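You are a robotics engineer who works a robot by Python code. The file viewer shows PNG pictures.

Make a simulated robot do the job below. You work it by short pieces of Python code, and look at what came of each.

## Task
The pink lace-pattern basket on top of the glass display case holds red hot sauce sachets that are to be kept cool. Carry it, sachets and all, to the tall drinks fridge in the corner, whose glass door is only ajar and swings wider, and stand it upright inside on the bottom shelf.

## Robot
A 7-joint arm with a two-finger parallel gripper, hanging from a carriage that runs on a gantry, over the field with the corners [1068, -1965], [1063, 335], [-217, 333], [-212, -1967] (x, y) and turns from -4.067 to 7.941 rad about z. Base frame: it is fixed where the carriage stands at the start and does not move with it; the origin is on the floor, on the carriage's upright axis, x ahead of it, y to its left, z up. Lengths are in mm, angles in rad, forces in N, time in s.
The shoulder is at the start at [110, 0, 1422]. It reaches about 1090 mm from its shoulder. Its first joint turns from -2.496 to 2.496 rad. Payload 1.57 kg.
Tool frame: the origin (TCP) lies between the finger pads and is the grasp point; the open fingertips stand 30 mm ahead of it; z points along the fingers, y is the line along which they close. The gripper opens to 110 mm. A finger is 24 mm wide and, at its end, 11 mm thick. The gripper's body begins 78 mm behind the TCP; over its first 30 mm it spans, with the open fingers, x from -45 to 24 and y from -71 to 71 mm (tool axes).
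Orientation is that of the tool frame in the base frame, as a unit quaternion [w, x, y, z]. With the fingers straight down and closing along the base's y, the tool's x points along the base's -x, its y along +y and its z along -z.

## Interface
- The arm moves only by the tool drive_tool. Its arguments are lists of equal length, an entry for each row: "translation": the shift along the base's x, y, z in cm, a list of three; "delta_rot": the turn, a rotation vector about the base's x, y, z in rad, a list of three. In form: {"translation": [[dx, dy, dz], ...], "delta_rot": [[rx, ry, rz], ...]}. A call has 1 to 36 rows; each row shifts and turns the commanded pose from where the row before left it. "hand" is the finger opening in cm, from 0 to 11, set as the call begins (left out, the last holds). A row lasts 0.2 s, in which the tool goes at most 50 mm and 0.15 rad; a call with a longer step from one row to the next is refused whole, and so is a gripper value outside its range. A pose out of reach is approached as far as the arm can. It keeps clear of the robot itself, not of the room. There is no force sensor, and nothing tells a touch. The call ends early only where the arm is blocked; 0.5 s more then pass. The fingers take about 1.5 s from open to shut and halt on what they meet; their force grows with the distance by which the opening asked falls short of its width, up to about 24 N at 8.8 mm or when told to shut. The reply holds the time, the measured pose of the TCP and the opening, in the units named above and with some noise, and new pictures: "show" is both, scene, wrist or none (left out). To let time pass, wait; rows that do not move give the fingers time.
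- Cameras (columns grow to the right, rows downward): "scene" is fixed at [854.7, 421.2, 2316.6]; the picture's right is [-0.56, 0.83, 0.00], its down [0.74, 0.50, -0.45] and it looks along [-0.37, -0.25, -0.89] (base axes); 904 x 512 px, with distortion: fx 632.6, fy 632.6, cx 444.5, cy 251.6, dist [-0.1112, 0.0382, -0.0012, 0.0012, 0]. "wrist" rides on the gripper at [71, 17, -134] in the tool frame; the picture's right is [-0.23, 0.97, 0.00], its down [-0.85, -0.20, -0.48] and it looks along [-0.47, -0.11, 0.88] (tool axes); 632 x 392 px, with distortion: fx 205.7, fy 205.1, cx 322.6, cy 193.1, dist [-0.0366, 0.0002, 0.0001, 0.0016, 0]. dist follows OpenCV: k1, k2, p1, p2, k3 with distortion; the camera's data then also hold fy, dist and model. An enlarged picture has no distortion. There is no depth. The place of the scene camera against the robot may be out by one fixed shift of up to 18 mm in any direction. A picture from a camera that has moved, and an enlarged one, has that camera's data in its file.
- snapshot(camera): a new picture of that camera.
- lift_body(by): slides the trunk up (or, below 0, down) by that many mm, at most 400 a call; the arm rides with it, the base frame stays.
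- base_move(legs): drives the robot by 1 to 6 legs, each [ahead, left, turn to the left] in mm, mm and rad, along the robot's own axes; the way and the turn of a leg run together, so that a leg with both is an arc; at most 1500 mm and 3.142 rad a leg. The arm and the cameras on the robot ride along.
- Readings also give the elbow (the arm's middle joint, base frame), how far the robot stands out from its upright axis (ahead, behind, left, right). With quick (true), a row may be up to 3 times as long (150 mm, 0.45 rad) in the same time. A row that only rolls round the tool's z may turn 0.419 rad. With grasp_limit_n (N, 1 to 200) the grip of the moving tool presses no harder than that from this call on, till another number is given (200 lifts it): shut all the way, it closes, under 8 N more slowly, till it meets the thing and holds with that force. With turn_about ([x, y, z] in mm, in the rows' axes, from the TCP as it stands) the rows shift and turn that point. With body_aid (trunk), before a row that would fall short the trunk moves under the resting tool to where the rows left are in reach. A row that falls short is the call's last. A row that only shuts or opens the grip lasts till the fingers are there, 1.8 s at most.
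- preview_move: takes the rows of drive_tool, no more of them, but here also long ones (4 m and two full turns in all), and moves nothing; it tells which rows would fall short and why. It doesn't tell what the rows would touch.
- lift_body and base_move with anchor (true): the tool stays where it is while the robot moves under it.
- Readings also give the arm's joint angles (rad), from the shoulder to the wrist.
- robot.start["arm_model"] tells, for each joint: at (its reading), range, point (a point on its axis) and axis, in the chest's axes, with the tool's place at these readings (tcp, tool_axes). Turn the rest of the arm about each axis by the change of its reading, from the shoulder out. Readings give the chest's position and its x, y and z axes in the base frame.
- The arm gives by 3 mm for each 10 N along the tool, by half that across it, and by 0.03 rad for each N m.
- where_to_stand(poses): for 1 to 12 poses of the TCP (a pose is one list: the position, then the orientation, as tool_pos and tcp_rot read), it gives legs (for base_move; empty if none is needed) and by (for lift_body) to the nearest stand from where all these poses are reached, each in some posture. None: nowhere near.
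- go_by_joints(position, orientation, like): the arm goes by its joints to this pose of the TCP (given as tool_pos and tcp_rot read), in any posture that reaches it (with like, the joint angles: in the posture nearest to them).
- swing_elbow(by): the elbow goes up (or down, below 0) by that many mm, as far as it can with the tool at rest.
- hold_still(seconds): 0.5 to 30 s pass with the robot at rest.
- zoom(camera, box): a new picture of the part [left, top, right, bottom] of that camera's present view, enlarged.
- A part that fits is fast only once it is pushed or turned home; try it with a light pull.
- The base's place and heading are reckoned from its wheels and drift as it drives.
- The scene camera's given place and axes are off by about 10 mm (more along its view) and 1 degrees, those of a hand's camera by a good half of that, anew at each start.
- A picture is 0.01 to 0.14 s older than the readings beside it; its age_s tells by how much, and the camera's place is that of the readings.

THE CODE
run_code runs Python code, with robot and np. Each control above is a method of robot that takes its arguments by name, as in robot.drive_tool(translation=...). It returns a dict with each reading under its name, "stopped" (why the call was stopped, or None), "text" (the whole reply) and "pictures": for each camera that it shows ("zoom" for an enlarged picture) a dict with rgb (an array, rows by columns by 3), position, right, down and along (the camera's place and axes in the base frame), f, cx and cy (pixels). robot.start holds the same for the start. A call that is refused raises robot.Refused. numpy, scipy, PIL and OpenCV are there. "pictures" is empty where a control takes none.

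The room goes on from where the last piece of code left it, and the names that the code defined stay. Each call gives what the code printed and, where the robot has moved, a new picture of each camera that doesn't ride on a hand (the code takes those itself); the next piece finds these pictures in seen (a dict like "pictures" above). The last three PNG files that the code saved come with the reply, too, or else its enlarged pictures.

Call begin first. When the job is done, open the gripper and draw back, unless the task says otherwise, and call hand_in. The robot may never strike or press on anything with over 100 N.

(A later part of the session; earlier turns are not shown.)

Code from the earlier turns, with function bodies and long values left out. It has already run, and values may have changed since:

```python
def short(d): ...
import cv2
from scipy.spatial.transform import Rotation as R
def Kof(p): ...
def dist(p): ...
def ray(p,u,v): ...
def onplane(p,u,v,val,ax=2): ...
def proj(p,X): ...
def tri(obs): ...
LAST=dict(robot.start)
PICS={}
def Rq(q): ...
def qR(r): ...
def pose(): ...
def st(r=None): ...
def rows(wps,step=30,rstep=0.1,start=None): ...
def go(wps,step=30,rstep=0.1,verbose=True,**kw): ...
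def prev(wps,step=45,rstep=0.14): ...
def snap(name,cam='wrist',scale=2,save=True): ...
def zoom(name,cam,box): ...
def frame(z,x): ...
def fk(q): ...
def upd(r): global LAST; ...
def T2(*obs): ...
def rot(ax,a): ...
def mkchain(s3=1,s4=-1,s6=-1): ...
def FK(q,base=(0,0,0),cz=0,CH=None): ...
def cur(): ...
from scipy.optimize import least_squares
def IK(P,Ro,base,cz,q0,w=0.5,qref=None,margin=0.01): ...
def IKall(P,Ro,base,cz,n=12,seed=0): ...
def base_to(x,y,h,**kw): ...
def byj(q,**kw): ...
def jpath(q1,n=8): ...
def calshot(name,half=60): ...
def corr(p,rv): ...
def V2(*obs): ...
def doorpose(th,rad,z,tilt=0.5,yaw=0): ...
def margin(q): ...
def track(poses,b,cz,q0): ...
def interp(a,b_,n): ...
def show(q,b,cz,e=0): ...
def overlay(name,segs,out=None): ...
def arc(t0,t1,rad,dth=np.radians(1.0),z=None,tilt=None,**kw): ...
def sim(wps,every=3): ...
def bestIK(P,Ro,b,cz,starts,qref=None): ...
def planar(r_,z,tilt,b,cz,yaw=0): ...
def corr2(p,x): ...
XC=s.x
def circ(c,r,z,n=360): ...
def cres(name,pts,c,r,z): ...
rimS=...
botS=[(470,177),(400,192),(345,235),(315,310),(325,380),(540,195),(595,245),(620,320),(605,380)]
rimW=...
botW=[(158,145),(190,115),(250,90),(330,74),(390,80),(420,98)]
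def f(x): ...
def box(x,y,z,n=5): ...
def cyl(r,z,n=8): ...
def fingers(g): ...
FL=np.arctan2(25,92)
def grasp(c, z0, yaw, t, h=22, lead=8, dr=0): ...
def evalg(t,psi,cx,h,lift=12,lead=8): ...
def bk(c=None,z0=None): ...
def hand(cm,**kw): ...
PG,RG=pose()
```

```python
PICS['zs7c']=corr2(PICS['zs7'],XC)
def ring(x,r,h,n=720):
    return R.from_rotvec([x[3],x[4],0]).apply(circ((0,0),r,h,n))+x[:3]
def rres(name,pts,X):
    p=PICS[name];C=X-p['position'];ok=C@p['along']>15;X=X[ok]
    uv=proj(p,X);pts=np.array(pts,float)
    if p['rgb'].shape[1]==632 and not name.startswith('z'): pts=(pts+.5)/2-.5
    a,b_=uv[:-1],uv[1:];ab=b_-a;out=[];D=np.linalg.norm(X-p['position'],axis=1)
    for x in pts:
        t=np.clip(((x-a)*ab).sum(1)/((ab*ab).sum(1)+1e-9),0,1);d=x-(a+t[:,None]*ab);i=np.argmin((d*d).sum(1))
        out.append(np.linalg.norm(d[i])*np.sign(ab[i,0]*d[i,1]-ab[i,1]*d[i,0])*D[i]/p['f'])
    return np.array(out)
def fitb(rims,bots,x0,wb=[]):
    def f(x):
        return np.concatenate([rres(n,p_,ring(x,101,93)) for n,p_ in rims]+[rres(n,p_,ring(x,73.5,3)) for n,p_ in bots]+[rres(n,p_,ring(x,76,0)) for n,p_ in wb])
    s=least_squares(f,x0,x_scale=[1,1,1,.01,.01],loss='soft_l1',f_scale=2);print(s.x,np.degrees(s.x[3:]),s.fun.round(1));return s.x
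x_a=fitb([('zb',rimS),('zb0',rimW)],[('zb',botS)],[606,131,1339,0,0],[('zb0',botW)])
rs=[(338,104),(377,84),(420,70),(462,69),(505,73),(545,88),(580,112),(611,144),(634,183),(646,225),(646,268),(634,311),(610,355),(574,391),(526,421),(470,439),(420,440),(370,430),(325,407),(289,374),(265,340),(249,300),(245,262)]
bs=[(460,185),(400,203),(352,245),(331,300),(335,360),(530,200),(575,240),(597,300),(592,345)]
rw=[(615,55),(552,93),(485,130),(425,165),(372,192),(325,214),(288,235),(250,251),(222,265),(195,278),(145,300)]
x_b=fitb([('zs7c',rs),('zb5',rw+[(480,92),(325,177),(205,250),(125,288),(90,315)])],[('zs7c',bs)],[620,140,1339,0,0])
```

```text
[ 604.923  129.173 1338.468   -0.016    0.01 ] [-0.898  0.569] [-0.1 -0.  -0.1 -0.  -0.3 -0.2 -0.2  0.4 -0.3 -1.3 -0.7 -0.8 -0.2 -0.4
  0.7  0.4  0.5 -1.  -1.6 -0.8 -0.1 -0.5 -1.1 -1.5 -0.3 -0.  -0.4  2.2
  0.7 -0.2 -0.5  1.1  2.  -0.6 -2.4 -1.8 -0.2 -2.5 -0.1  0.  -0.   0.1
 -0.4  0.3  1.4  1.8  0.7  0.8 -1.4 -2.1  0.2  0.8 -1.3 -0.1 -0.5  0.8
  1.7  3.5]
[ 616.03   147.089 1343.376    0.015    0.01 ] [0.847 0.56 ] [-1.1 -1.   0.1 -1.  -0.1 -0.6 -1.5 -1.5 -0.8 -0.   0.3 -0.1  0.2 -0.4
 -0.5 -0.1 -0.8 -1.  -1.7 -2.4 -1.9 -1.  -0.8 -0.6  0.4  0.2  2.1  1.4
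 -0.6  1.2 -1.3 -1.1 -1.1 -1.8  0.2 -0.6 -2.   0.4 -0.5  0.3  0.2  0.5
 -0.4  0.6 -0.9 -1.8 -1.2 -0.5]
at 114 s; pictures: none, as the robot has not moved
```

```python
P0,R0=pose()
go([(P0+[0,0,-4],None)],step=2)
hand(4.5)
go([(P0+[-30,-20,45],None)],step=12)
z=zoom('zs8','scene',[285,215,465,385])
snap('b6')
def grasp2(c,z0,yaw,h=14,fl=FL,dr=0,side=1):
    # pinch of the near wall; the hand looks along yaw and leans back with the wall
    u=np.array([np.cos(yaw),np.sin(yaw),0]);up=np.array([0,0,1.])
    g=-u*np.sin(fl)+up*np.cos(fl)
    P=np.array([c[0],c[1],z0+92])-u*(99+dr)-g*h
    return P,frame(-g,side*np.cross(up,u))
for r_ in (600,650,700,750,800):
    row=[]
    for lift in (0,30,60):
        P_,R_=grasp2((110+r_+96,0),1339+lift,0)
        q,e=bestIK(P_,R_,(0,0,0),1650,[[0,.45,0,.3,0,-.6,1.57],[0,.45,0,.3,0,-.6,-1.57]])
        row.append(f'{q.round(2)} e{e:.0f}')
    print(r_,row)
```

```text
t 114.3 pos [653.4, 52.9, 1436.9] z [ 0.73   0.498 -0.469] x [-0.537 -0.007 -0.844] open 4.6 
  q [-0.41, 0.318, 0.422, 0.302, 0.651, -0.387, 0.246] elbow [292.4, -179.8, 1458.1] base [-176.4, -369.1, 0.461] chestz 1640.3 stopped None
t 115.2 pos [653.8, 52.7, 1434.9] z [ 0.73   0.498 -0.469] x [-0.537 -0.007 -0.844] open 44.7 
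  q [-0.41, 0.316, 0.421, 0.302, 0.649, -0.386, 0.244] elbow [291.6, -181.4, 1452.3] base [-176.4, -369.1, 0.461] chestz 1640.2 stopped None
t 116.8 pos [621.5, 32.9, 1481.0] z [ 0.732  0.495 -0.469] x [-0.536 -0.006 -0.844] open 44.7 
  q [-0.346, 0.305, 0.452, 0.372, 0.721, -0.449, 0.375] elbow [286.9, -210.1, 1470.1] base [-176.4, -369.1, 0.461] chestz 1640.2 stopped None
600 ['[-0.94  0.54  0.62  0.15 -0.03 -0.67  1.26] e47', '[-0.97  0.59  0.62  0.14 -0.16 -0.67  1.22] e41', '[-1.01  0.63  0.62  0.14 -0.29 -0.67  1.18] e33']
650 ['[-0.88  0.49  0.62  0.18  0.19 -0.67  1.33] e8', '[-0.92  0.53  0.62  0.17  0.06 -0.67  1.28] e4', '[-0.93  0.58  0.61  0.16 -0.08 -0.67  1.23] e0']
700 ['[-0.58  0.49  0.42  0.19  0.16 -0.67  1.41] e0', '[ 0.6   0.53 -0.42  0.17 -0.06 -0.67  1.77] e0', '[ 0.6   0.56 -0.4   0.16  0.03 -0.67  1.79] e0']
750 ['[-0.19  0.53  0.13  0.13  0.01 -0.62  1.5 ] e0', '[-0.16  0.56  0.11  0.11 -0.01 -0.62  1.51] e0', '[-0.    0.59  0.    0.09 -0.   -0.62  1.57] e0']
800 ['[-0.    0.6   0.    0.   -0.   -0.5   1.57] e25', '[-0.    0.62  0.    0.   -0.   -0.51  1.57] e28', '[-0.    0.63  0.    0.   -0.   -0.53  1.57] e32']
at 117 s; pictures: scene, zs8.png, b6.png
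```

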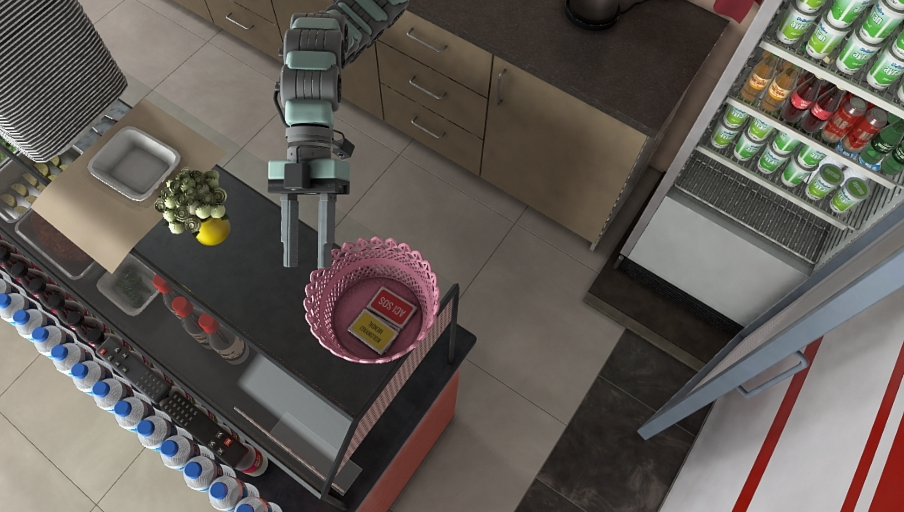

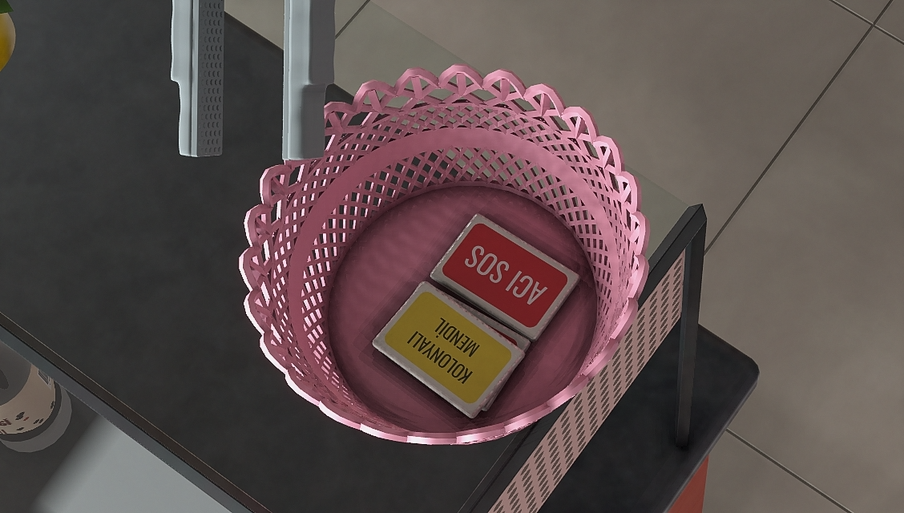

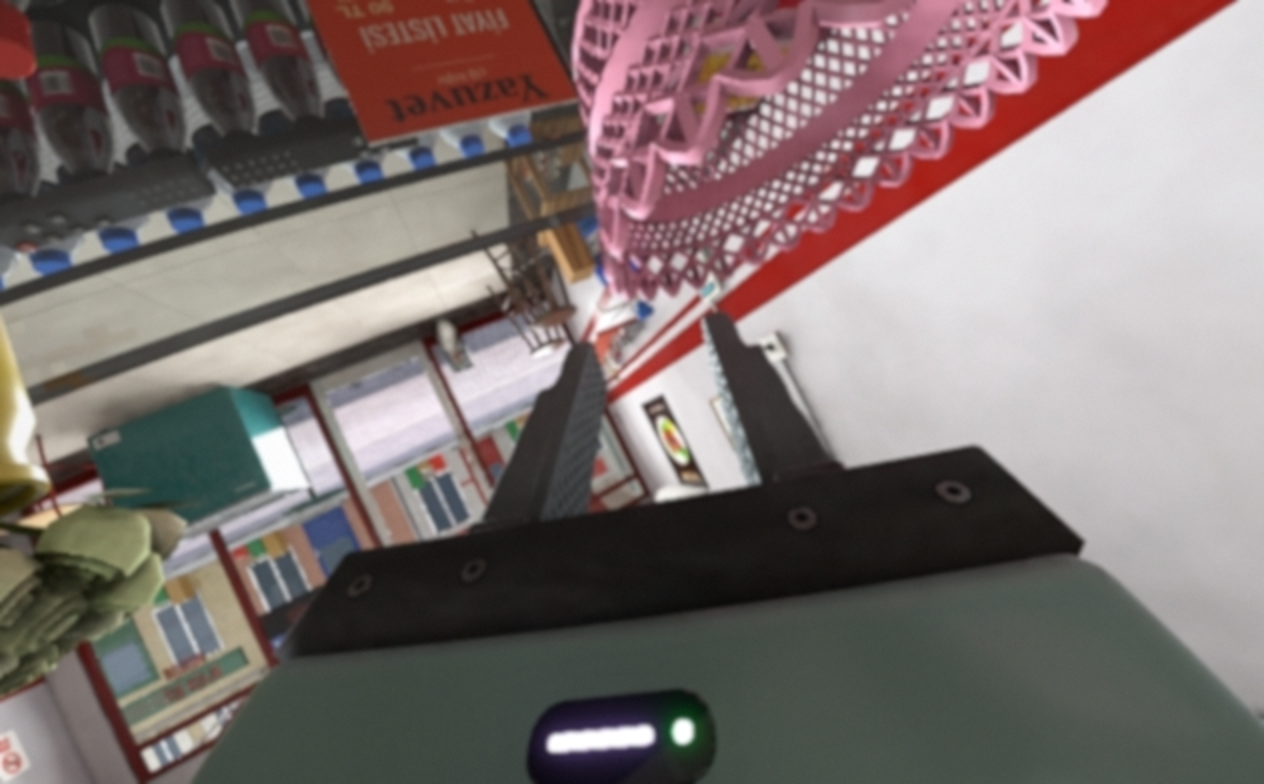

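```python
x0=np.array([605.9,130.6,1339,0,0])
def fitring(obs,r0,h0):
    s=least_squares(lambda y:np.concatenate([rres(n,p_,ring(x0,y[0]+dr,y[1])) for n,p_,dr in obs]),[r0,h0]);print(s.x,s.fun.round(1))
fitring([('zb',[(470,112),(400,122),(335,160),(290,225),(272,300),(540,122),(600,165),(635,230)],-3),('zb0',[(230,185),(330,160),(430,160)],0),('b2',[(660,205),(740,128),(850,58)],0)],88,50)
fitring([('zb',[(470,137),(405,148),(345,185),(305,245),(295,310),(535,148),(590,190)],-3),('zb0',[(230,160),(330,135),(420,137)],0),('b2',[(660,165),(740,80),(830,20)],0)],85,35)
fitring([('zb',[(470,85),(400,95),(330,130),(275,200),(560,98),(620,150)],-3),('b3',[(940,222),(1100,205),(800,305)],0)],95,70)
PICS['zs8c']=corr2(PICS['zs8'],XC)
rs=[(335,105),(374,84),(417,71),(460,68),(503,73),(543,88),(578,112),(609,144),(633,183),(645,225),(645,268),(633,311),(609,355),(573,391),(525,421),(470,439),(420,440),(370,430),(324,407),(288,374),(264,340),(248,300),(242,260),(248,215),(266,172)]
bs=[(458,185),(398,203),(350,245),(329,300),(333,360),(528,200),(573,240),(595,300),(590,345)]
rw=[(625,296),(668,297),(735,272),(790,248),(850,215),(890,188),(930,160),(975,127),(1025,87),(1065,48),(1100,12)]
x_c=fitb([('zs8c',rs),('b6',rw)],[('zs8c',bs)],[616,147,1339,0,0])
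```

```text
[90.714 49.937] [ 0.6  1.3  0.7 -1.6 -1.1  2.1  0.1 -2.4  1.7  2.5  2.1 -1.6 -1.  -1.6]
[84.417 34.189] [ 1.1  1.4  0.8 -1.  -2.8  1.4 -1.4 -0.1  0.9  1.8 -2.7 -0.3  1.2]
[94.749 74.6  ] [-1.2 -1.5 -1.1 -2.3  3.1  1.4  6.  11.6  4. ]
[ 614.801  145.296 1340.008    0.013    0.017] [0.717 0.948] [-0.9 -0.6 -0.2 -0.4 -0.2 -0.7 -1.6 -1.6 -0.5  0.4  0.7  0.4  0.6 -0.1
 -0.2  0.2 -0.6 -0.9 -1.5 -2.1 -1.6 -0.6  0.6  1.1  1.3 -3.3 -1.1 -2.
 -0.2  0.5 -0.5 -0.8 -0.2  1.3  2.2  6.9 -0.3  0.1  0.9  0.5  1.8 -1.8
 -2.6 -1.6 -0.6]
at 117 s; pictures: none, as the robot has not moved
```

```python
C1=np.array([615.5,146.5])
P0,R0=pose()
go([(P0-75*R0.apply([0,0,1]),None)],step=15)
upd(robot.lift_body(by=float(LAST['trunk travel left (down, up)'][1])-1));st()
q,b,cz=cur()
base_to(b[0],b[1],0.62)
base_to(-195,-440,0.62)
q,b,cz=cur()
u=np.array([np.cos(b[2]),np.sin(b[2])])
cfake=np.array(b[:2])+u*(110+735+95)
print(cfake)
for side in (1,-1):
    P_,R_=grasp2(cfake,1339+70,b[2],fl=np.radians(25),side=side);print(P_)
    B=interp(pose(),(P_,R_),8);sim(B,1);prev(B)
```

```text
t 118.5 pos [566.5, -3.5, 1517.5] z [ 0.732  0.495 -0.468] x [-0.535 -0.006 -0.845] open 44.7 
  q [-0.152, 0.279, 0.456, 0.476, 0.853, -0.515, 0.576] elbow [280.0, -267.6, 1490.5] base [-176.4, -369.1, 0.461] chestz 1649.4 stopped None
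t 119.3 pos [565.8, -5.0, 1524.8] z [ 0.734  0.494 -0.467] x [-0.534 -0.007 -0.846] open 44.7 
  q [-0.154, 0.278, 0.459, 0.476, 0.857, -0.511, 0.576] elbow [280.1, -268.8, 1497.0] base [-176.4, -369.1, 0.461] chestz 1659.3 stopped None
t 120.5 pos [503.2, 104.5, 1524.2] z [ 0.648  0.602 -0.467] x [-0.527 -0.088 -0.845] open 44.7 
  q [-0.154, 0.278, 0.459, 0.476, 0.857, -0.511, 0.576] elbow [258.5, -199.3, 1497.6] base [-173.6, -372.3, 0.624] chestz 1659.3 stopped None
[858.0, 140.0, 129.0, 192.0]
t 121.7 pos [479.3, 36.6, 1526.7] z [ 0.647  0.603 -0.467] x [-0.528 -0.087 -0.845] open 44.7 
  q [-0.154, 0.278, 0.459, 0.476, 0.859, -0.511, 0.576] elbow [237.1, -269.5, 1500.1] base [-195.9, -438.2, 0.62] chestz 1658.8 stopped None
[858.0, 140.0, 129.0, 192.0]
[569.225 108.082]
[ 493.538   53.897 1488.312]
[-0.222  0.293  0.468  0.465  0.792 -0.547  0.742] 0.32 0.0 [[-69, -334, 1542], [16, -283, 1463], [140, -293, 1439], [235, -247, 1510], [284, -135, 1646]]
[-0.291  0.309  0.471  0.448  0.724 -0.58   0.88 ] 0.3 0.0 [[-70, -329, 1544], [13, -270, 1470], [139, -271, 1449], [232, -224, 1521], [285, -116, 1658]]
[-0.358  0.33   0.468  0.424  0.647 -0.61   0.994] 0.21 0.0 [[-72, -324, 1546], [10, -255, 1478], [136, -248, 1460], [229, -199, 1533], [289, -98, 1671]]
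[-0.418  0.356  0.459  0.394  0.556 -0.635  1.089] 0.14 0.0 [[-73, -319, 1548], [7, -240, 1489], [133, -223, 1474], [226, -174, 1546], [297, -80, 1684]]
[-0.463  0.385  0.44   0.36   0.45  -0.654  1.172] 0.08 0.0 [[-73, -313, 1552], [5, -226, 1502], [129, -198, 1490], [224, -150, 1562], [308, -64, 1697]]
[-0.482  0.419  0.409  0.322  0.337 -0.666  1.256] 0.05 0.0 [[-72, -308, 1556], [5, -214, 1517], [128, -176, 1510], [225, -128, 1579], [323, -51, 1709]]
[-0.471  0.454  0.369  0.282  0.235 -0.671  1.352] 0.03 0.0 [[-69, -304, 1560], [9, -206, 1534], [129, -160, 1533], [229, -112, 1599], [342, -40, 1720]]
[-0.428  0.489  0.322  0.239  0.161 -0.67   1.471] 0.03 0.0 [[-63, -302, 1565], [17, -202, 1552], [136, -151, 1557], [238, -103, 1620], [364, -34, 1729]]
every row is in reach
[ 493.538   53.897 1488.312]
[-0.157  0.301  0.449  0.451  0.926 -0.533  0.285] 0.36 0.0 [[-66, -336, 1543], [23, -288, 1466], [147, -302, 1441], [246, -263, 1510], [306, -157, 1647]]
[-0.173  0.325  0.437  0.424  0.947 -0.562 -0.004] 0.36 0.0 [[-63, -332, 1545], [28, -278, 1476], [153, -287, 1453], [254, -252, 1522], [323, -154, 1660]]
[-0.2    0.352  0.421  0.395  0.917 -0.596 -0.287] 0.26 0.0 [[-62, -328, 1548], [32, -266, 1487], [158, -268, 1467], [260, -235, 1537], [338, -146, 1675]]
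[-0.233  0.38   0.401  0.366  0.833 -0.629 -0.567] 0.15 0.0 [[-60, -323, 1551], [34, -254, 1499], [161, -246, 1484], [263, -214, 1553], [350, -132, 1689]]
[-0.264  0.408  0.373  0.339  0.7   -0.658 -0.845] 0.07 0.0 [[-59, -318, 1554], [34, -242, 1512], [161, -222, 1501], [263, -188, 1570], [359, -113, 1703]]
[-0.355  0.439  0.383  0.3    0.548 -0.671 -1.142] 0.03 0.0 [[-62, -311, 1558], [26, -224, 1527], [152, -195, 1522], [255, -159, 1590], [364, -89, 1715]]
[-0.433  0.47   0.377  0.261  0.354 -0.671 -1.434] 0.03 0.0 [[-65, -304, 1562], [17, -208, 1542], [140, -169, 1544], [244, -128, 1609], [365, -62, 1724]]
[-0.423  0.489  0.319  0.24   0.162 -0.671 -1.669] 0.03 0.0 [[-63, -302, 1565], [18, -203, 1552], [136, -151, 1556], [238, -103, 1620], [364, -34, 1729]]
every row is in reach
at 122 s; pictures: scene
```

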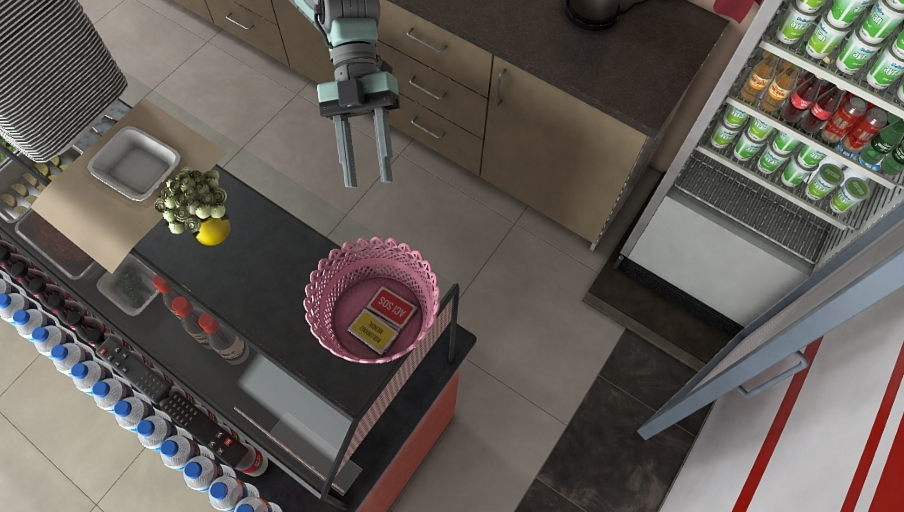

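```python
P_,R_=grasp2(cfake,1339+70,b[2],fl=np.radians(25),side=1)
go([(P_,R_)],step=15,rstep=0.08)
show(*cur())
snap('b7',save=False)
overlay('b7',bk(C1))
```

```text
t 126.0 pos [492.5, 55.0, 1489.6] z [ 0.343  0.242 -0.908] x [-0.586  0.81  -0.005] open 44.7 
  q [-0.698, 0.583, 0.457, 0.129, -0.044, -0.59, 1.307] elbow [205.1, -83.5, 1664.2] base [-196.0, -438.5, 0.62] chestz 1644.5 stopped None
[-0.698  0.583  0.457  0.129 -0.044 -0.59   1.307] 0.19 0 [[-83, -281, 1564], [-25, -170, 1586], [93, -122, 1609], [205, -81, 1663], [361, -26, 1737]]
at 126 s; pictures: scene, b7o.png
```

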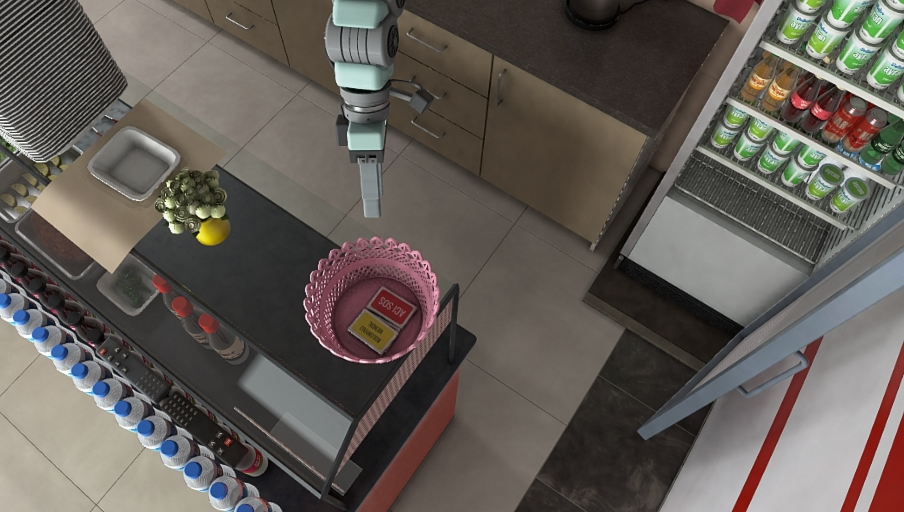

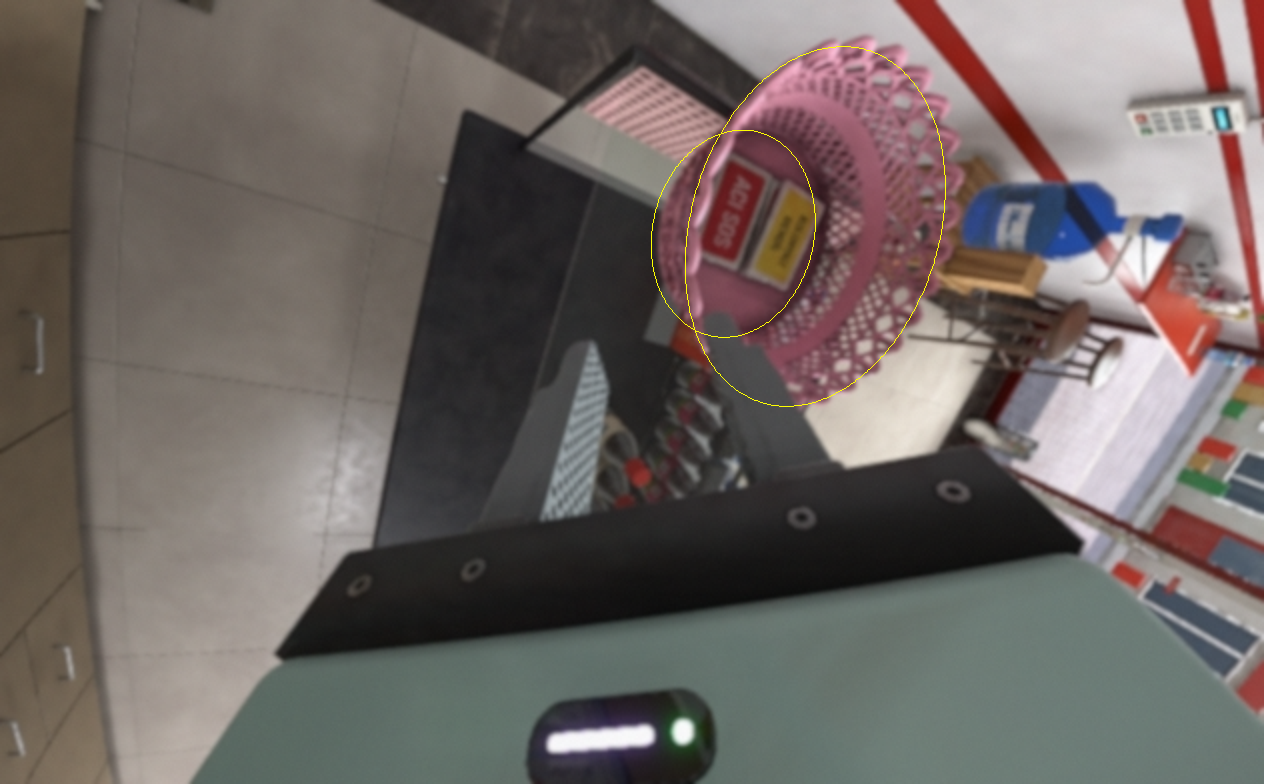

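```python
def fitc(name,pts,c0,z0):
    s=least_squares(lambda c:rres(name,pts,ring(np.r_[c,z0,0,0],101,93)),c0,loss='soft_l1',f_scale=2);print(s.x,s.fun.round(1));return s.x
C2=fitc('b7',[(835,40),(870,40),(900,49),(927,72),(946,109),(958,155),(956,210),(942,265),(923,309),(898,351),(866,380),(825,398),(698,310),(692,265),(699,215),(721,150)],C1,1339)
q,b,cz=cur()
YAW2=b[2]
Pg,Rg=grasp2(C2,1339,YAW2,h=24,dr=0);ZT=Rg.apply([0,0,1]);print(Pg,ZT)
u=np.array([np.cos(YAW2),np.sin(YAW2)]);sh=np.array(b[:2])+110*u
print('r now',(pose()[0][:2]-sh)@u,'r grasp',(Pg[:2]-sh)@u)
for ahead in (35,45,55):
    bb=(b[0]+ahead*u[0],b[1]+ahead*u[1],b[2]);qq=q;print(ahead)
    for P_ in (Pg-68*ZT,Pg,Pg+[0,0,40]):
        qq,e=IK(P_,Rg,bb,1645,qq,w=.3);show(qq,bb,1645,e)
```

```text
[622.155 153.639] [ 0.3 -0.7  0.8  1.7  0.9  2.3  1.4  0.5  1.1  4.2  3.8  2.1  4.5  4.6
  2.9  1.5]
[ 546.782   99.663 1407.84 ] [ 0.213  0.153 -0.965]
r now 737.1778739379909 r grasp 807.3145939896272
35
[-0.136  0.628  0.085  0.028 -0.044 -0.575  1.526] 0.05 0.0 [[-6, -285, 1572], [88, -204, 1612], [191, -136, 1653], [293, -70, 1701], [442, 27, 1742]]
[-0.006  0.603 -0.     0.005 -0.002 -0.519  1.577] 0.13 3.6 [[0, -296, 1568], [103, -222, 1599], [205, -147, 1630], [308, -73, 1663], [456, 34, 1678]]
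[-0.006  0.624 -0.     0.005 -0.002 -0.537  1.577] 0.07 7.7 [[2, -295, 1571], [103, -222, 1610], [203, -149, 1649], [304, -76, 1690], [451, 31, 1715]]
45
[-0.311  0.615  0.198  0.057 -0.084 -0.595  1.456] 0.09 0.0 [[-12, -268, 1570], [73, -176, 1605], [181, -114, 1641], [287, -56, 1691], [440, 28, 1741]]
[-0.198  0.585  0.129  0.039 -0.031 -0.547  1.503] 0.18 0.0 [[-5, -277, 1565], [88, -190, 1589], [197, -122, 1615], [303, -57, 1650], [457, 38, 1678]]
[-0.007  0.625  0.     0.006 -0.002 -0.544  1.576] 0.06 0.5 [[10, -289, 1572], [111, -216, 1611], [211, -143, 1650], [312, -70, 1691], [458, 36, 1717]]
55
[-0.418  0.609  0.268  0.075 -0.101 -0.608  1.413] 0.11 0.0 [[-13, -257, 1569], [65, -159, 1601], [176, -100, 1634], [284, -47, 1685], [439, 30, 1740]]
[-0.342  0.574  0.226  0.062 -0.037 -0.563  1.449] 0.21 0.0 [[-8, -264, 1564], [76, -168, 1583], [188, -105, 1605], [298, -46, 1642], [456, 40, 1677]]
[-0.271  0.602  0.175  0.051 -0.06  -0.577  1.473] 0.13 0.0 [[-1, -266, 1568], [87, -175, 1598], [196, -111, 1630], [302, -50, 1675], [456, 39, 1716]]
at 126 s; pictures: none, as the robot has not moved
```

```python
upd(robot.base_move(legs=[[60,0,0]]));st()
C2=np.array([620.5,152.])
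Pg,Rg=grasp2(C2,1339,YAW2,h=24,dr=0)
prev([(Pg-66*ZT,Rg),(Pg,Rg),(Pg+[0,0,40],Rg)])
go([(Pg-66*ZT,Rg)],step=10,rstep=0.05)
snap('b8',save=False)
overlay('b8',bk(C2))
z=zoom('zs9','scene',[285,190,465,375])
```

```text
t 127.1 pos [541.3, 88.0, 1488.2] z [ 0.34   0.25  -0.907] x [-0.587  0.809  0.003] open 44.7 
  q [-0.702, 0.583, 0.463, 0.126, -0.035, -0.588, 1.306] elbow [254.9, -49.1, 1662.4] base [-146.1, -406.3, 0.624] chestz 1645.0 stopped None
every row is in reach
t 128.5 pos [530.6, 89.2, 1470.6] z [ 0.213  0.156 -0.964] x [-0.584  0.812  0.002] open 44.7 
  q [-0.504, 0.592, 0.325, 0.091, -0.082, -0.609, 1.384] elbow [278.9, -43.7, 1686.2] base [-146.0, -406.1, 0.624] chestz 1659.1 stopped None
at 129 s; pictures: scene, b8o.png, zs9.png
```

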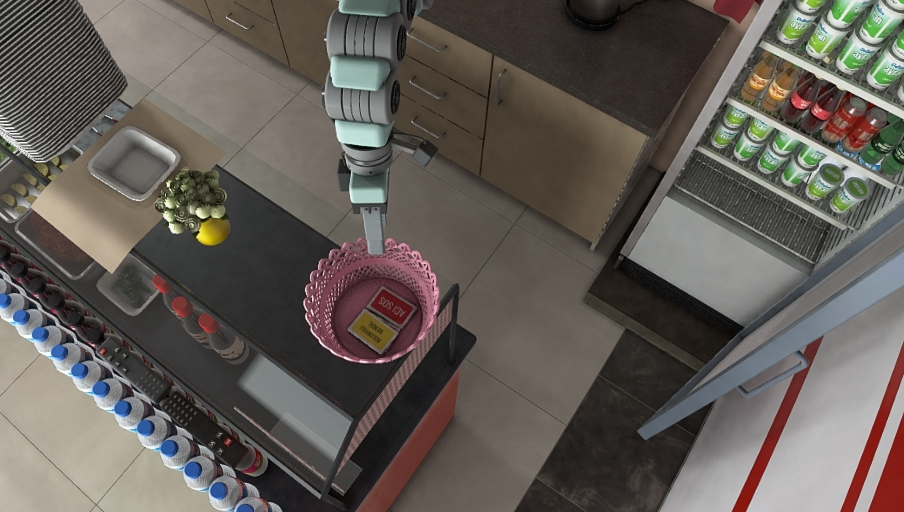

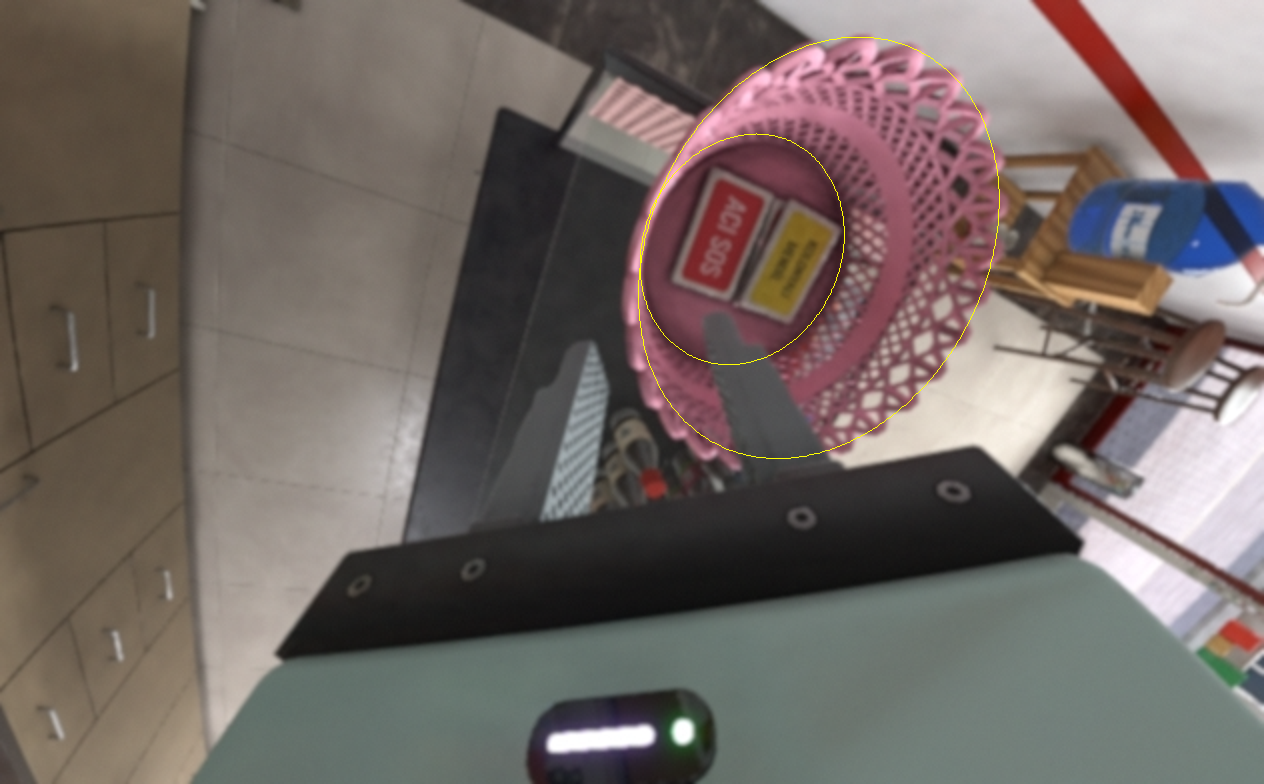

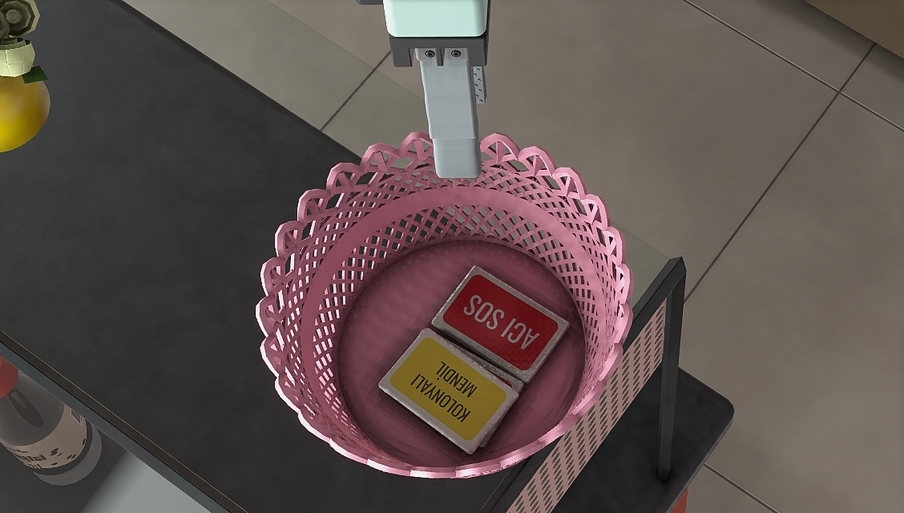

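```python
C3=fitc('b8',[(820,48),(870,42),(915,48),(955,72),(985,110),(1001,160),(1003,220),(992,285),(970,330),(945,370),(913,405),(878,432),(845,448),(735,468),(705,455),(675,432),(650,402),(635,362),(628,310),(634,255),(655,195)],C2,1339)
Pg,Rg=grasp2(C3,1339,YAW2,h=24,dr=0.5);print(Pg)
go([(Pg-60*ZT,Rg),(Pg,Rg)],step=8)
snap('b9',save=False)
overlay('b9',bk(C3))
z=zoom('zb9','wrist',[240,110,420,270])
z=zoom('zs10','scene',[285,190,465,375])
```

```text
[621.273 150.009] [-1.  -0.4  2.5  4.   4.8  3.8  2.7  4.   2.   2.2  1.9  1.5  0.3  6.5
  6.   5.7  6.3  5.2  4.4  3.4  2.1]
[ 545.493   95.742 1407.84 ]
t 131.5 pos [546.0, 94.8, 1409.9] z [ 0.207  0.15  -0.967] x [-0.577  0.817  0.003] open 44.7 
  q [-0.447, 0.574, 0.298, 0.054, -0.045, -0.553, 1.412] elbow [294.1, -40.2, 1649.7] base [-146.0, -406.1, 0.624] chestz 1659.1 stopped None
at 132 s; pictures: scene, b9o.png, zb9.png, zs10.png
```

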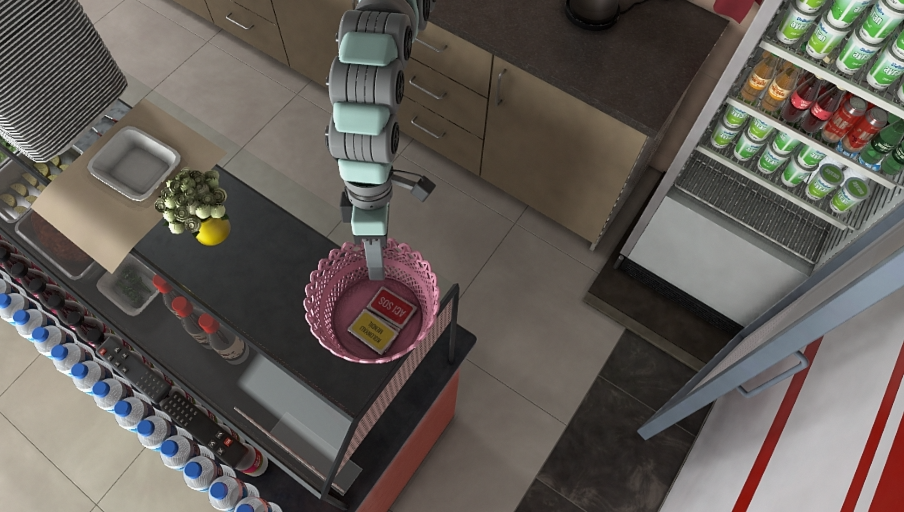

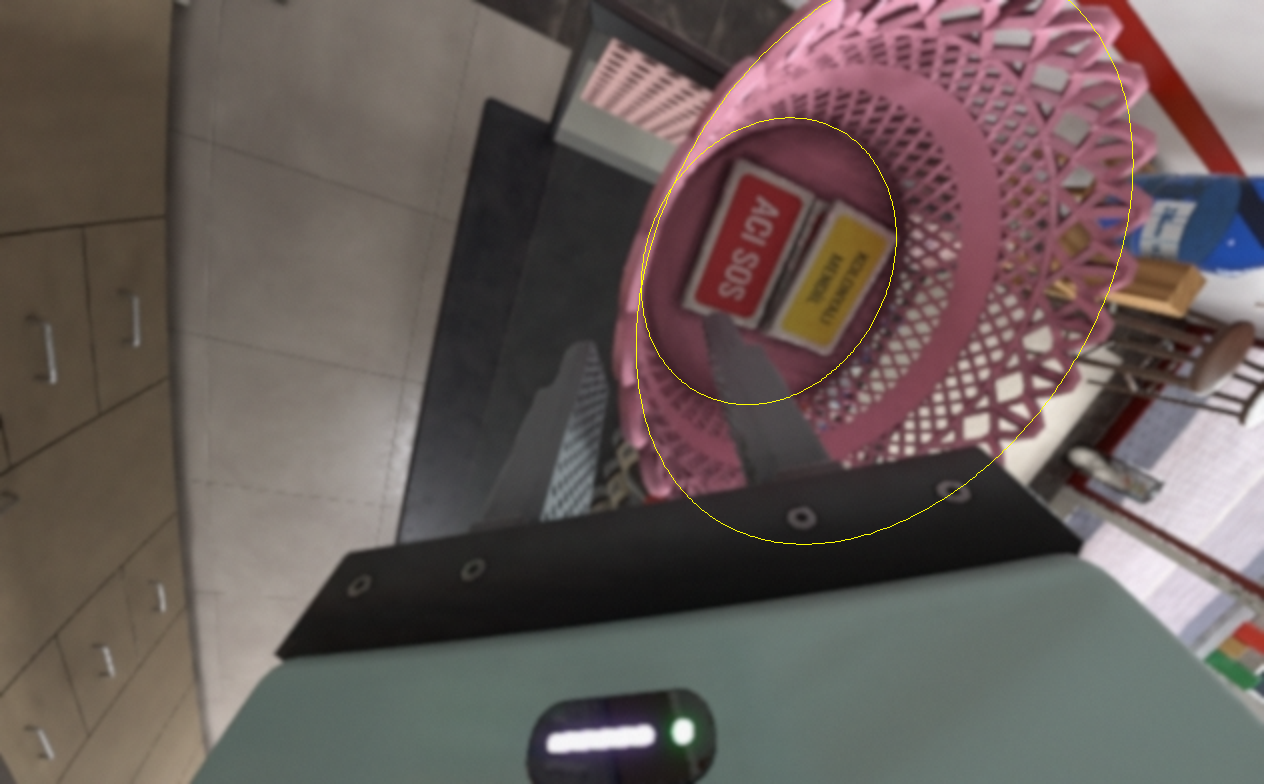

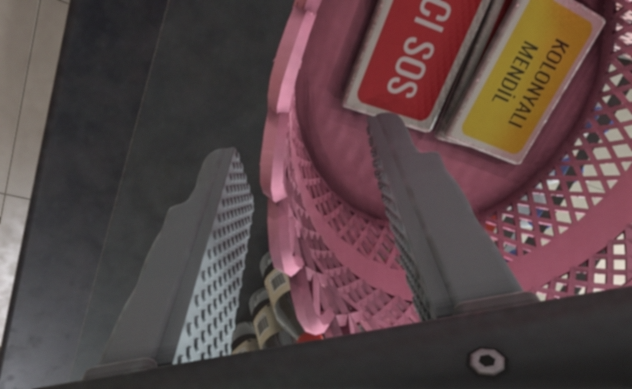

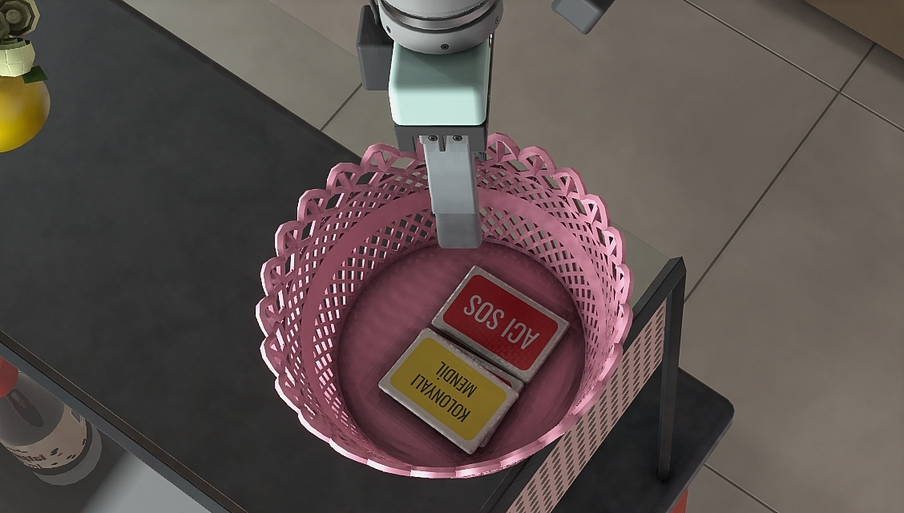

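```python
U=np.array([np.cos(YAW2),np.sin(YAW2),0])
go([(Pg-3*U,Rg)],step=3)
hand(2.0)
hand(0)
upd(robot.hold_still(seconds=1));st()
PG,RG=pose()
snap('b10')
go([(PG+[0,0,12],None)],step=3)
upd(robot.hold_still(seconds=1.5));st()
snap('b11')
z=zoom('zs11','scene',[285,190,465,375])
```

```text
t 132.4 pos [541.0, 93.2, 1407.1] z [ 0.218  0.149 -0.964] x [-0.587  0.81  -0.008] open 44.7 
  q [-0.483, 0.562, 0.318, 0.08, -0.033, -0.572, 1.396] elbow [287.3, -42.9, 1634.2] base [-146.0, -406.1, 0.624] chestz 1649.5 stopped None
t 133.8 pos [541.4, 93.2, 1406.8] z [ 0.218  0.149 -0.964] x [-0.587  0.81  -0.008] open 20.3 
  q [-0.482, 0.562, 0.318, 0.079, -0.033, -0.572, 1.396] elbow [287.3, -42.9, 1634.2] base [-146.0, -406.1, 0.624] chestz 1649.5 stopped None
t 134.8 pos [542.4, 93.3, 1407.6] z [ 0.222  0.16  -0.962] x [-0.583  0.812  0.   ] open 5.2 
  q [-0.492, 0.56, 0.328, 0.084, -0.021, -0.572, 1.395] elbow [284.6, -42.1, 1633.0] base [-146.0, -406.1, 0.624] chestz 1649.5 stopped None
t 135.8 pos [542.3, 93.4, 1407.5] z [ 0.222  0.16  -0.962] x [-0.583  0.812  0.   ] open 5.2 
  q [-0.494, 0.56, 0.328, 0.084, -0.021, -0.572, 1.395] elbow [284.6, -42.1, 1633.0] base [-146.0, -406.1, 0.624] chestz 1649.5 stopped None
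t 136.9 pos [542.4, 93.8, 1419.1] z [ 0.216  0.148 -0.965] x [-0.585  0.811 -0.007] open 5.3 
  q [-0.466, 0.572, 0.305, 0.075, -0.051, -0.576, 1.4] elbow [288.9, -44.8, 1647.0] base [-146.0, -406.1, 0.624] chestz 1649.5 stopped None
t 138.4 pos [542.2, 93.9, 1418.9] z [ 0.216  0.148 -0.965] x [-0.585  0.811 -0.007] open 5.3 
  q [-0.464, 0.572, 0.305, 0.075, -0.051, -0.576, 1.4] elbow [290.8, -43.9, 1644.9] base [-146.0, -406.1, 0.624] chestz 1649.5 stopped None
at 138 s; pictures: scene, b10.png, b11.png, zs11.png
```

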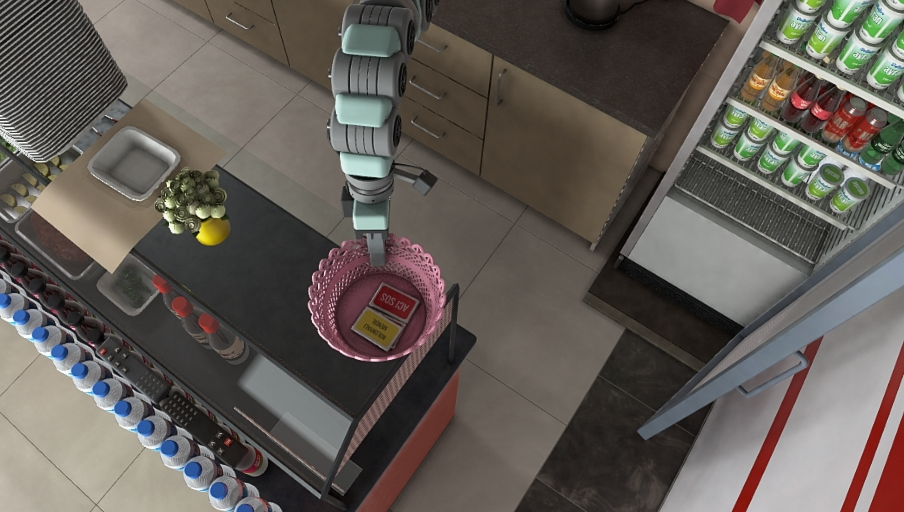

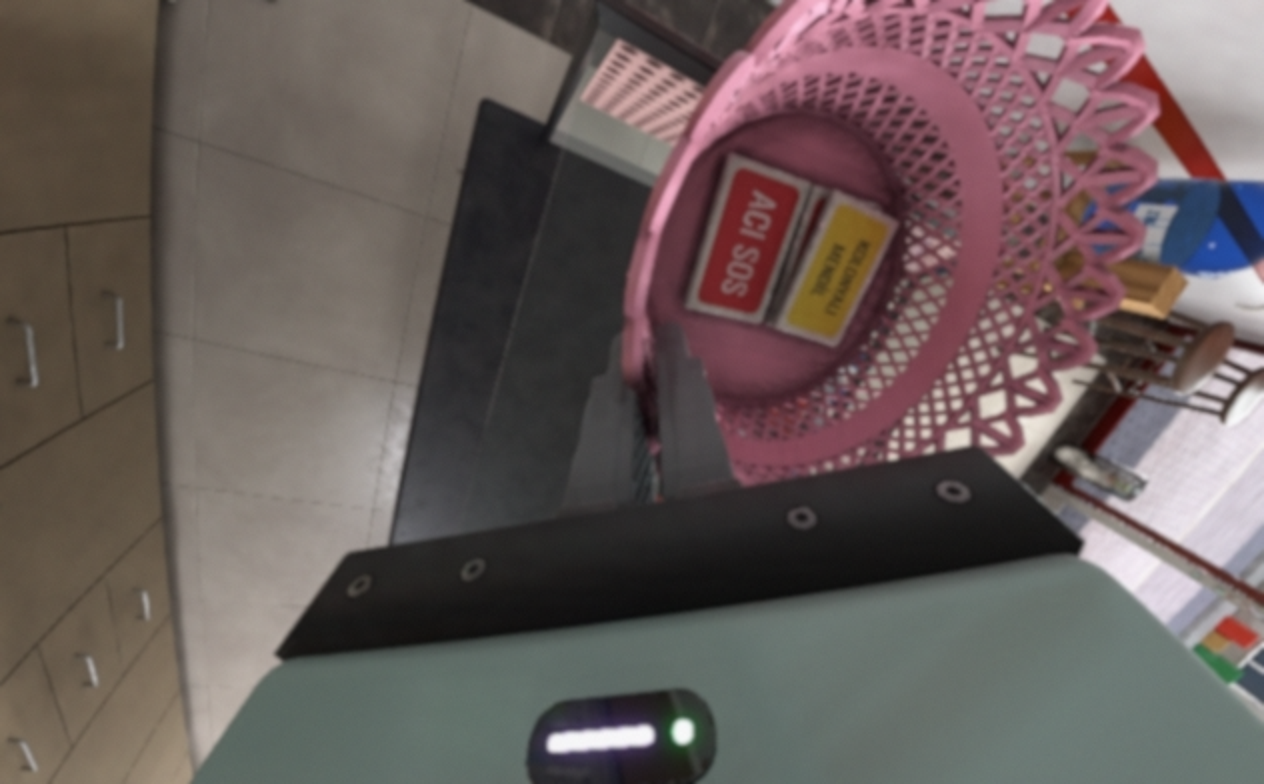

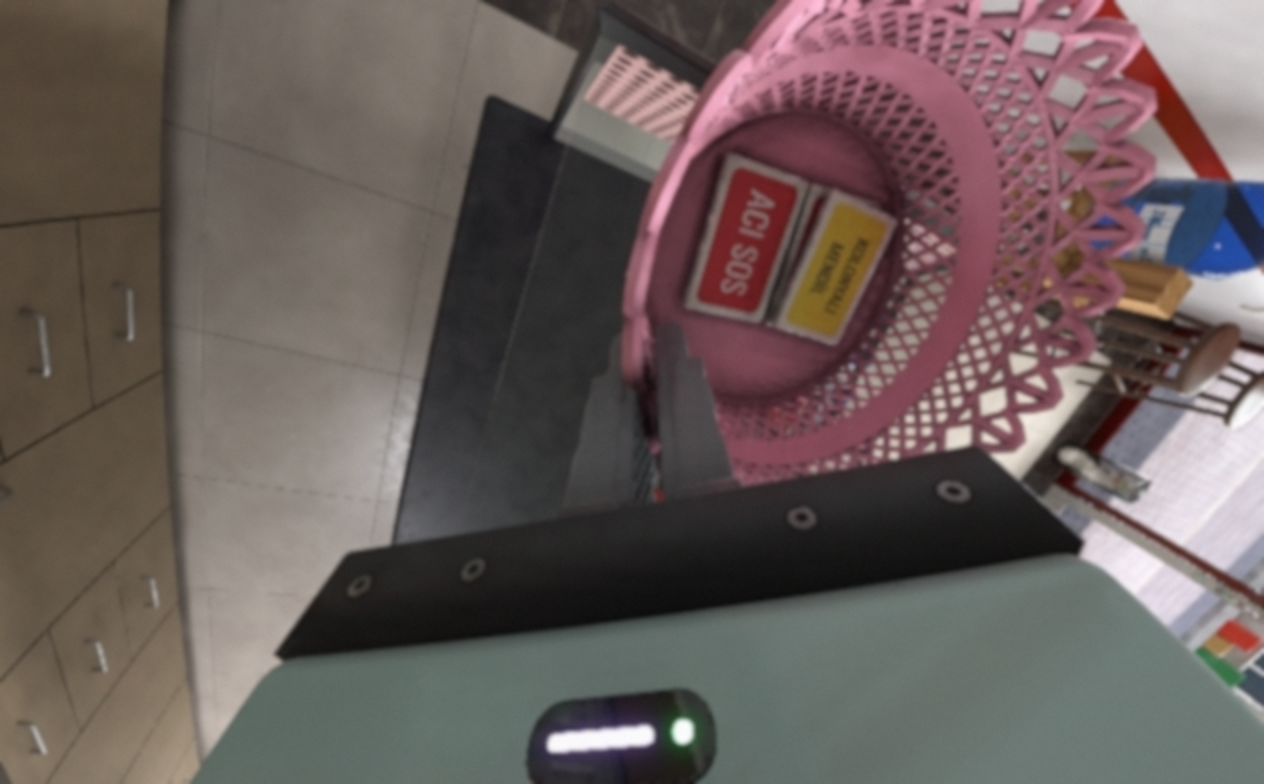

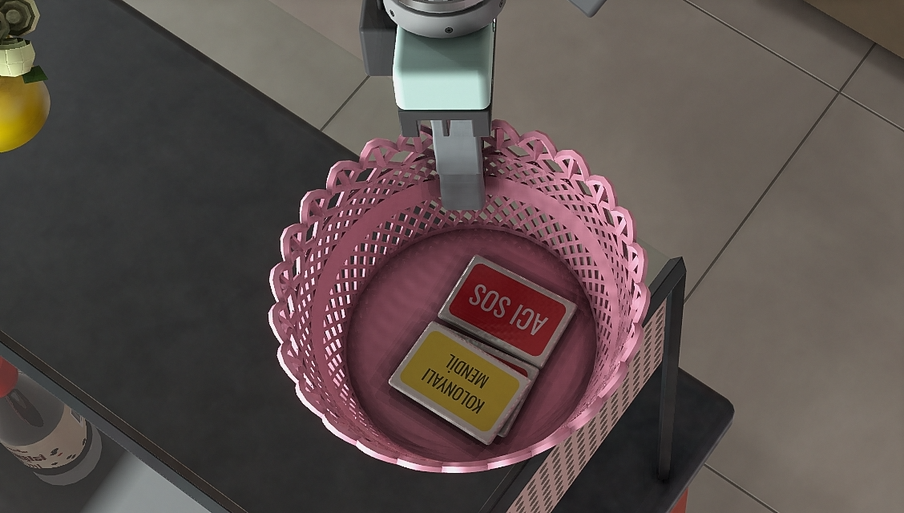

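```python
go([(PG+[0,0,40],None)],step=6)
snap('b12',save=False)
def drift(a,b_):
    A=cv2.cvtColor(PICS[a]['rgb'],cv2.COLOR_RGB2GRAY)[30:200,350:520].astype(np.float32);B_=cv2.cvtColor(PICS[b_]['rgb'],cv2.COLOR_RGB2GRAY)[30:200,350:520].astype(np.float32)
    return np.round(cv2.phaseCorrelate(A,B_)[0],2)
print(drift('b10','b11'),drift('b11','b12'))
upd(robot.base_move(legs=[[-60,0,0]]));st()
upd(robot.base_move(legs=[[0,0,0.3]]));st()
snap('b13',save=False);print(drift('b11','b13'))
upd(robot.base_move(legs=[[0,0,0.35]]));st()
snap('b14');print(drift('b11','b14'))
```

```text
t 139.9 pos [541.6, 93.5, 1446.7] z [ 0.216  0.148 -0.965] x [-0.585  0.811 -0.007] open 5.3 
  q [-0.429, 0.595, 0.279, 0.066, -0.084, -0.585, 1.408] elbow [288.2, -42.4, 1671.7] base [-146.0, -406.1, 0.624] chestz 1649.4 stopped None
[-0.47 -1.06] [-0.06 -0.09]
t 141.0 pos [493.6, 59.4, 1446.9] z [ 0.219  0.151 -0.964] x [-0.585  0.811 -0.006] open 5.3 
  q [-0.443, 0.59, 0.288, 0.075, -0.077, -0.588, 1.403] elbow [240.1, -75.4, 1665.0] base [-196.7, -432.8, 0.62] chestz 1650.3 stopped None
t 142.5 pos [320.4, 238.3, 1446.0] z [ 0.169  0.209 -0.963] x [-0.793  0.609 -0.007] open 5.3 
  q [-0.443, 0.59, 0.288, 0.075, -0.077, -0.588, 1.403] elbow [116.8, 35.2, 1667.2] base [-194.9, -435.7, 0.916] chestz 1650.3 stopped None
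[-0.08  0.25]
t 144.1 pos [57.6, 373.4, 1445.7] z [ 0.087  0.253 -0.963] x [-0.954  0.3   -0.007] open 5.3 
  q [-0.443, 0.59, 0.288, 0.075, -0.077, -0.588, 1.403] elbow [-63.3, 112.3, 1666.8] base [-193.5, -436.9, 1.263] chestz 1650.3 stopped None
[0.09 0.17]
at 144 s; pictures: scene, b14.png
```

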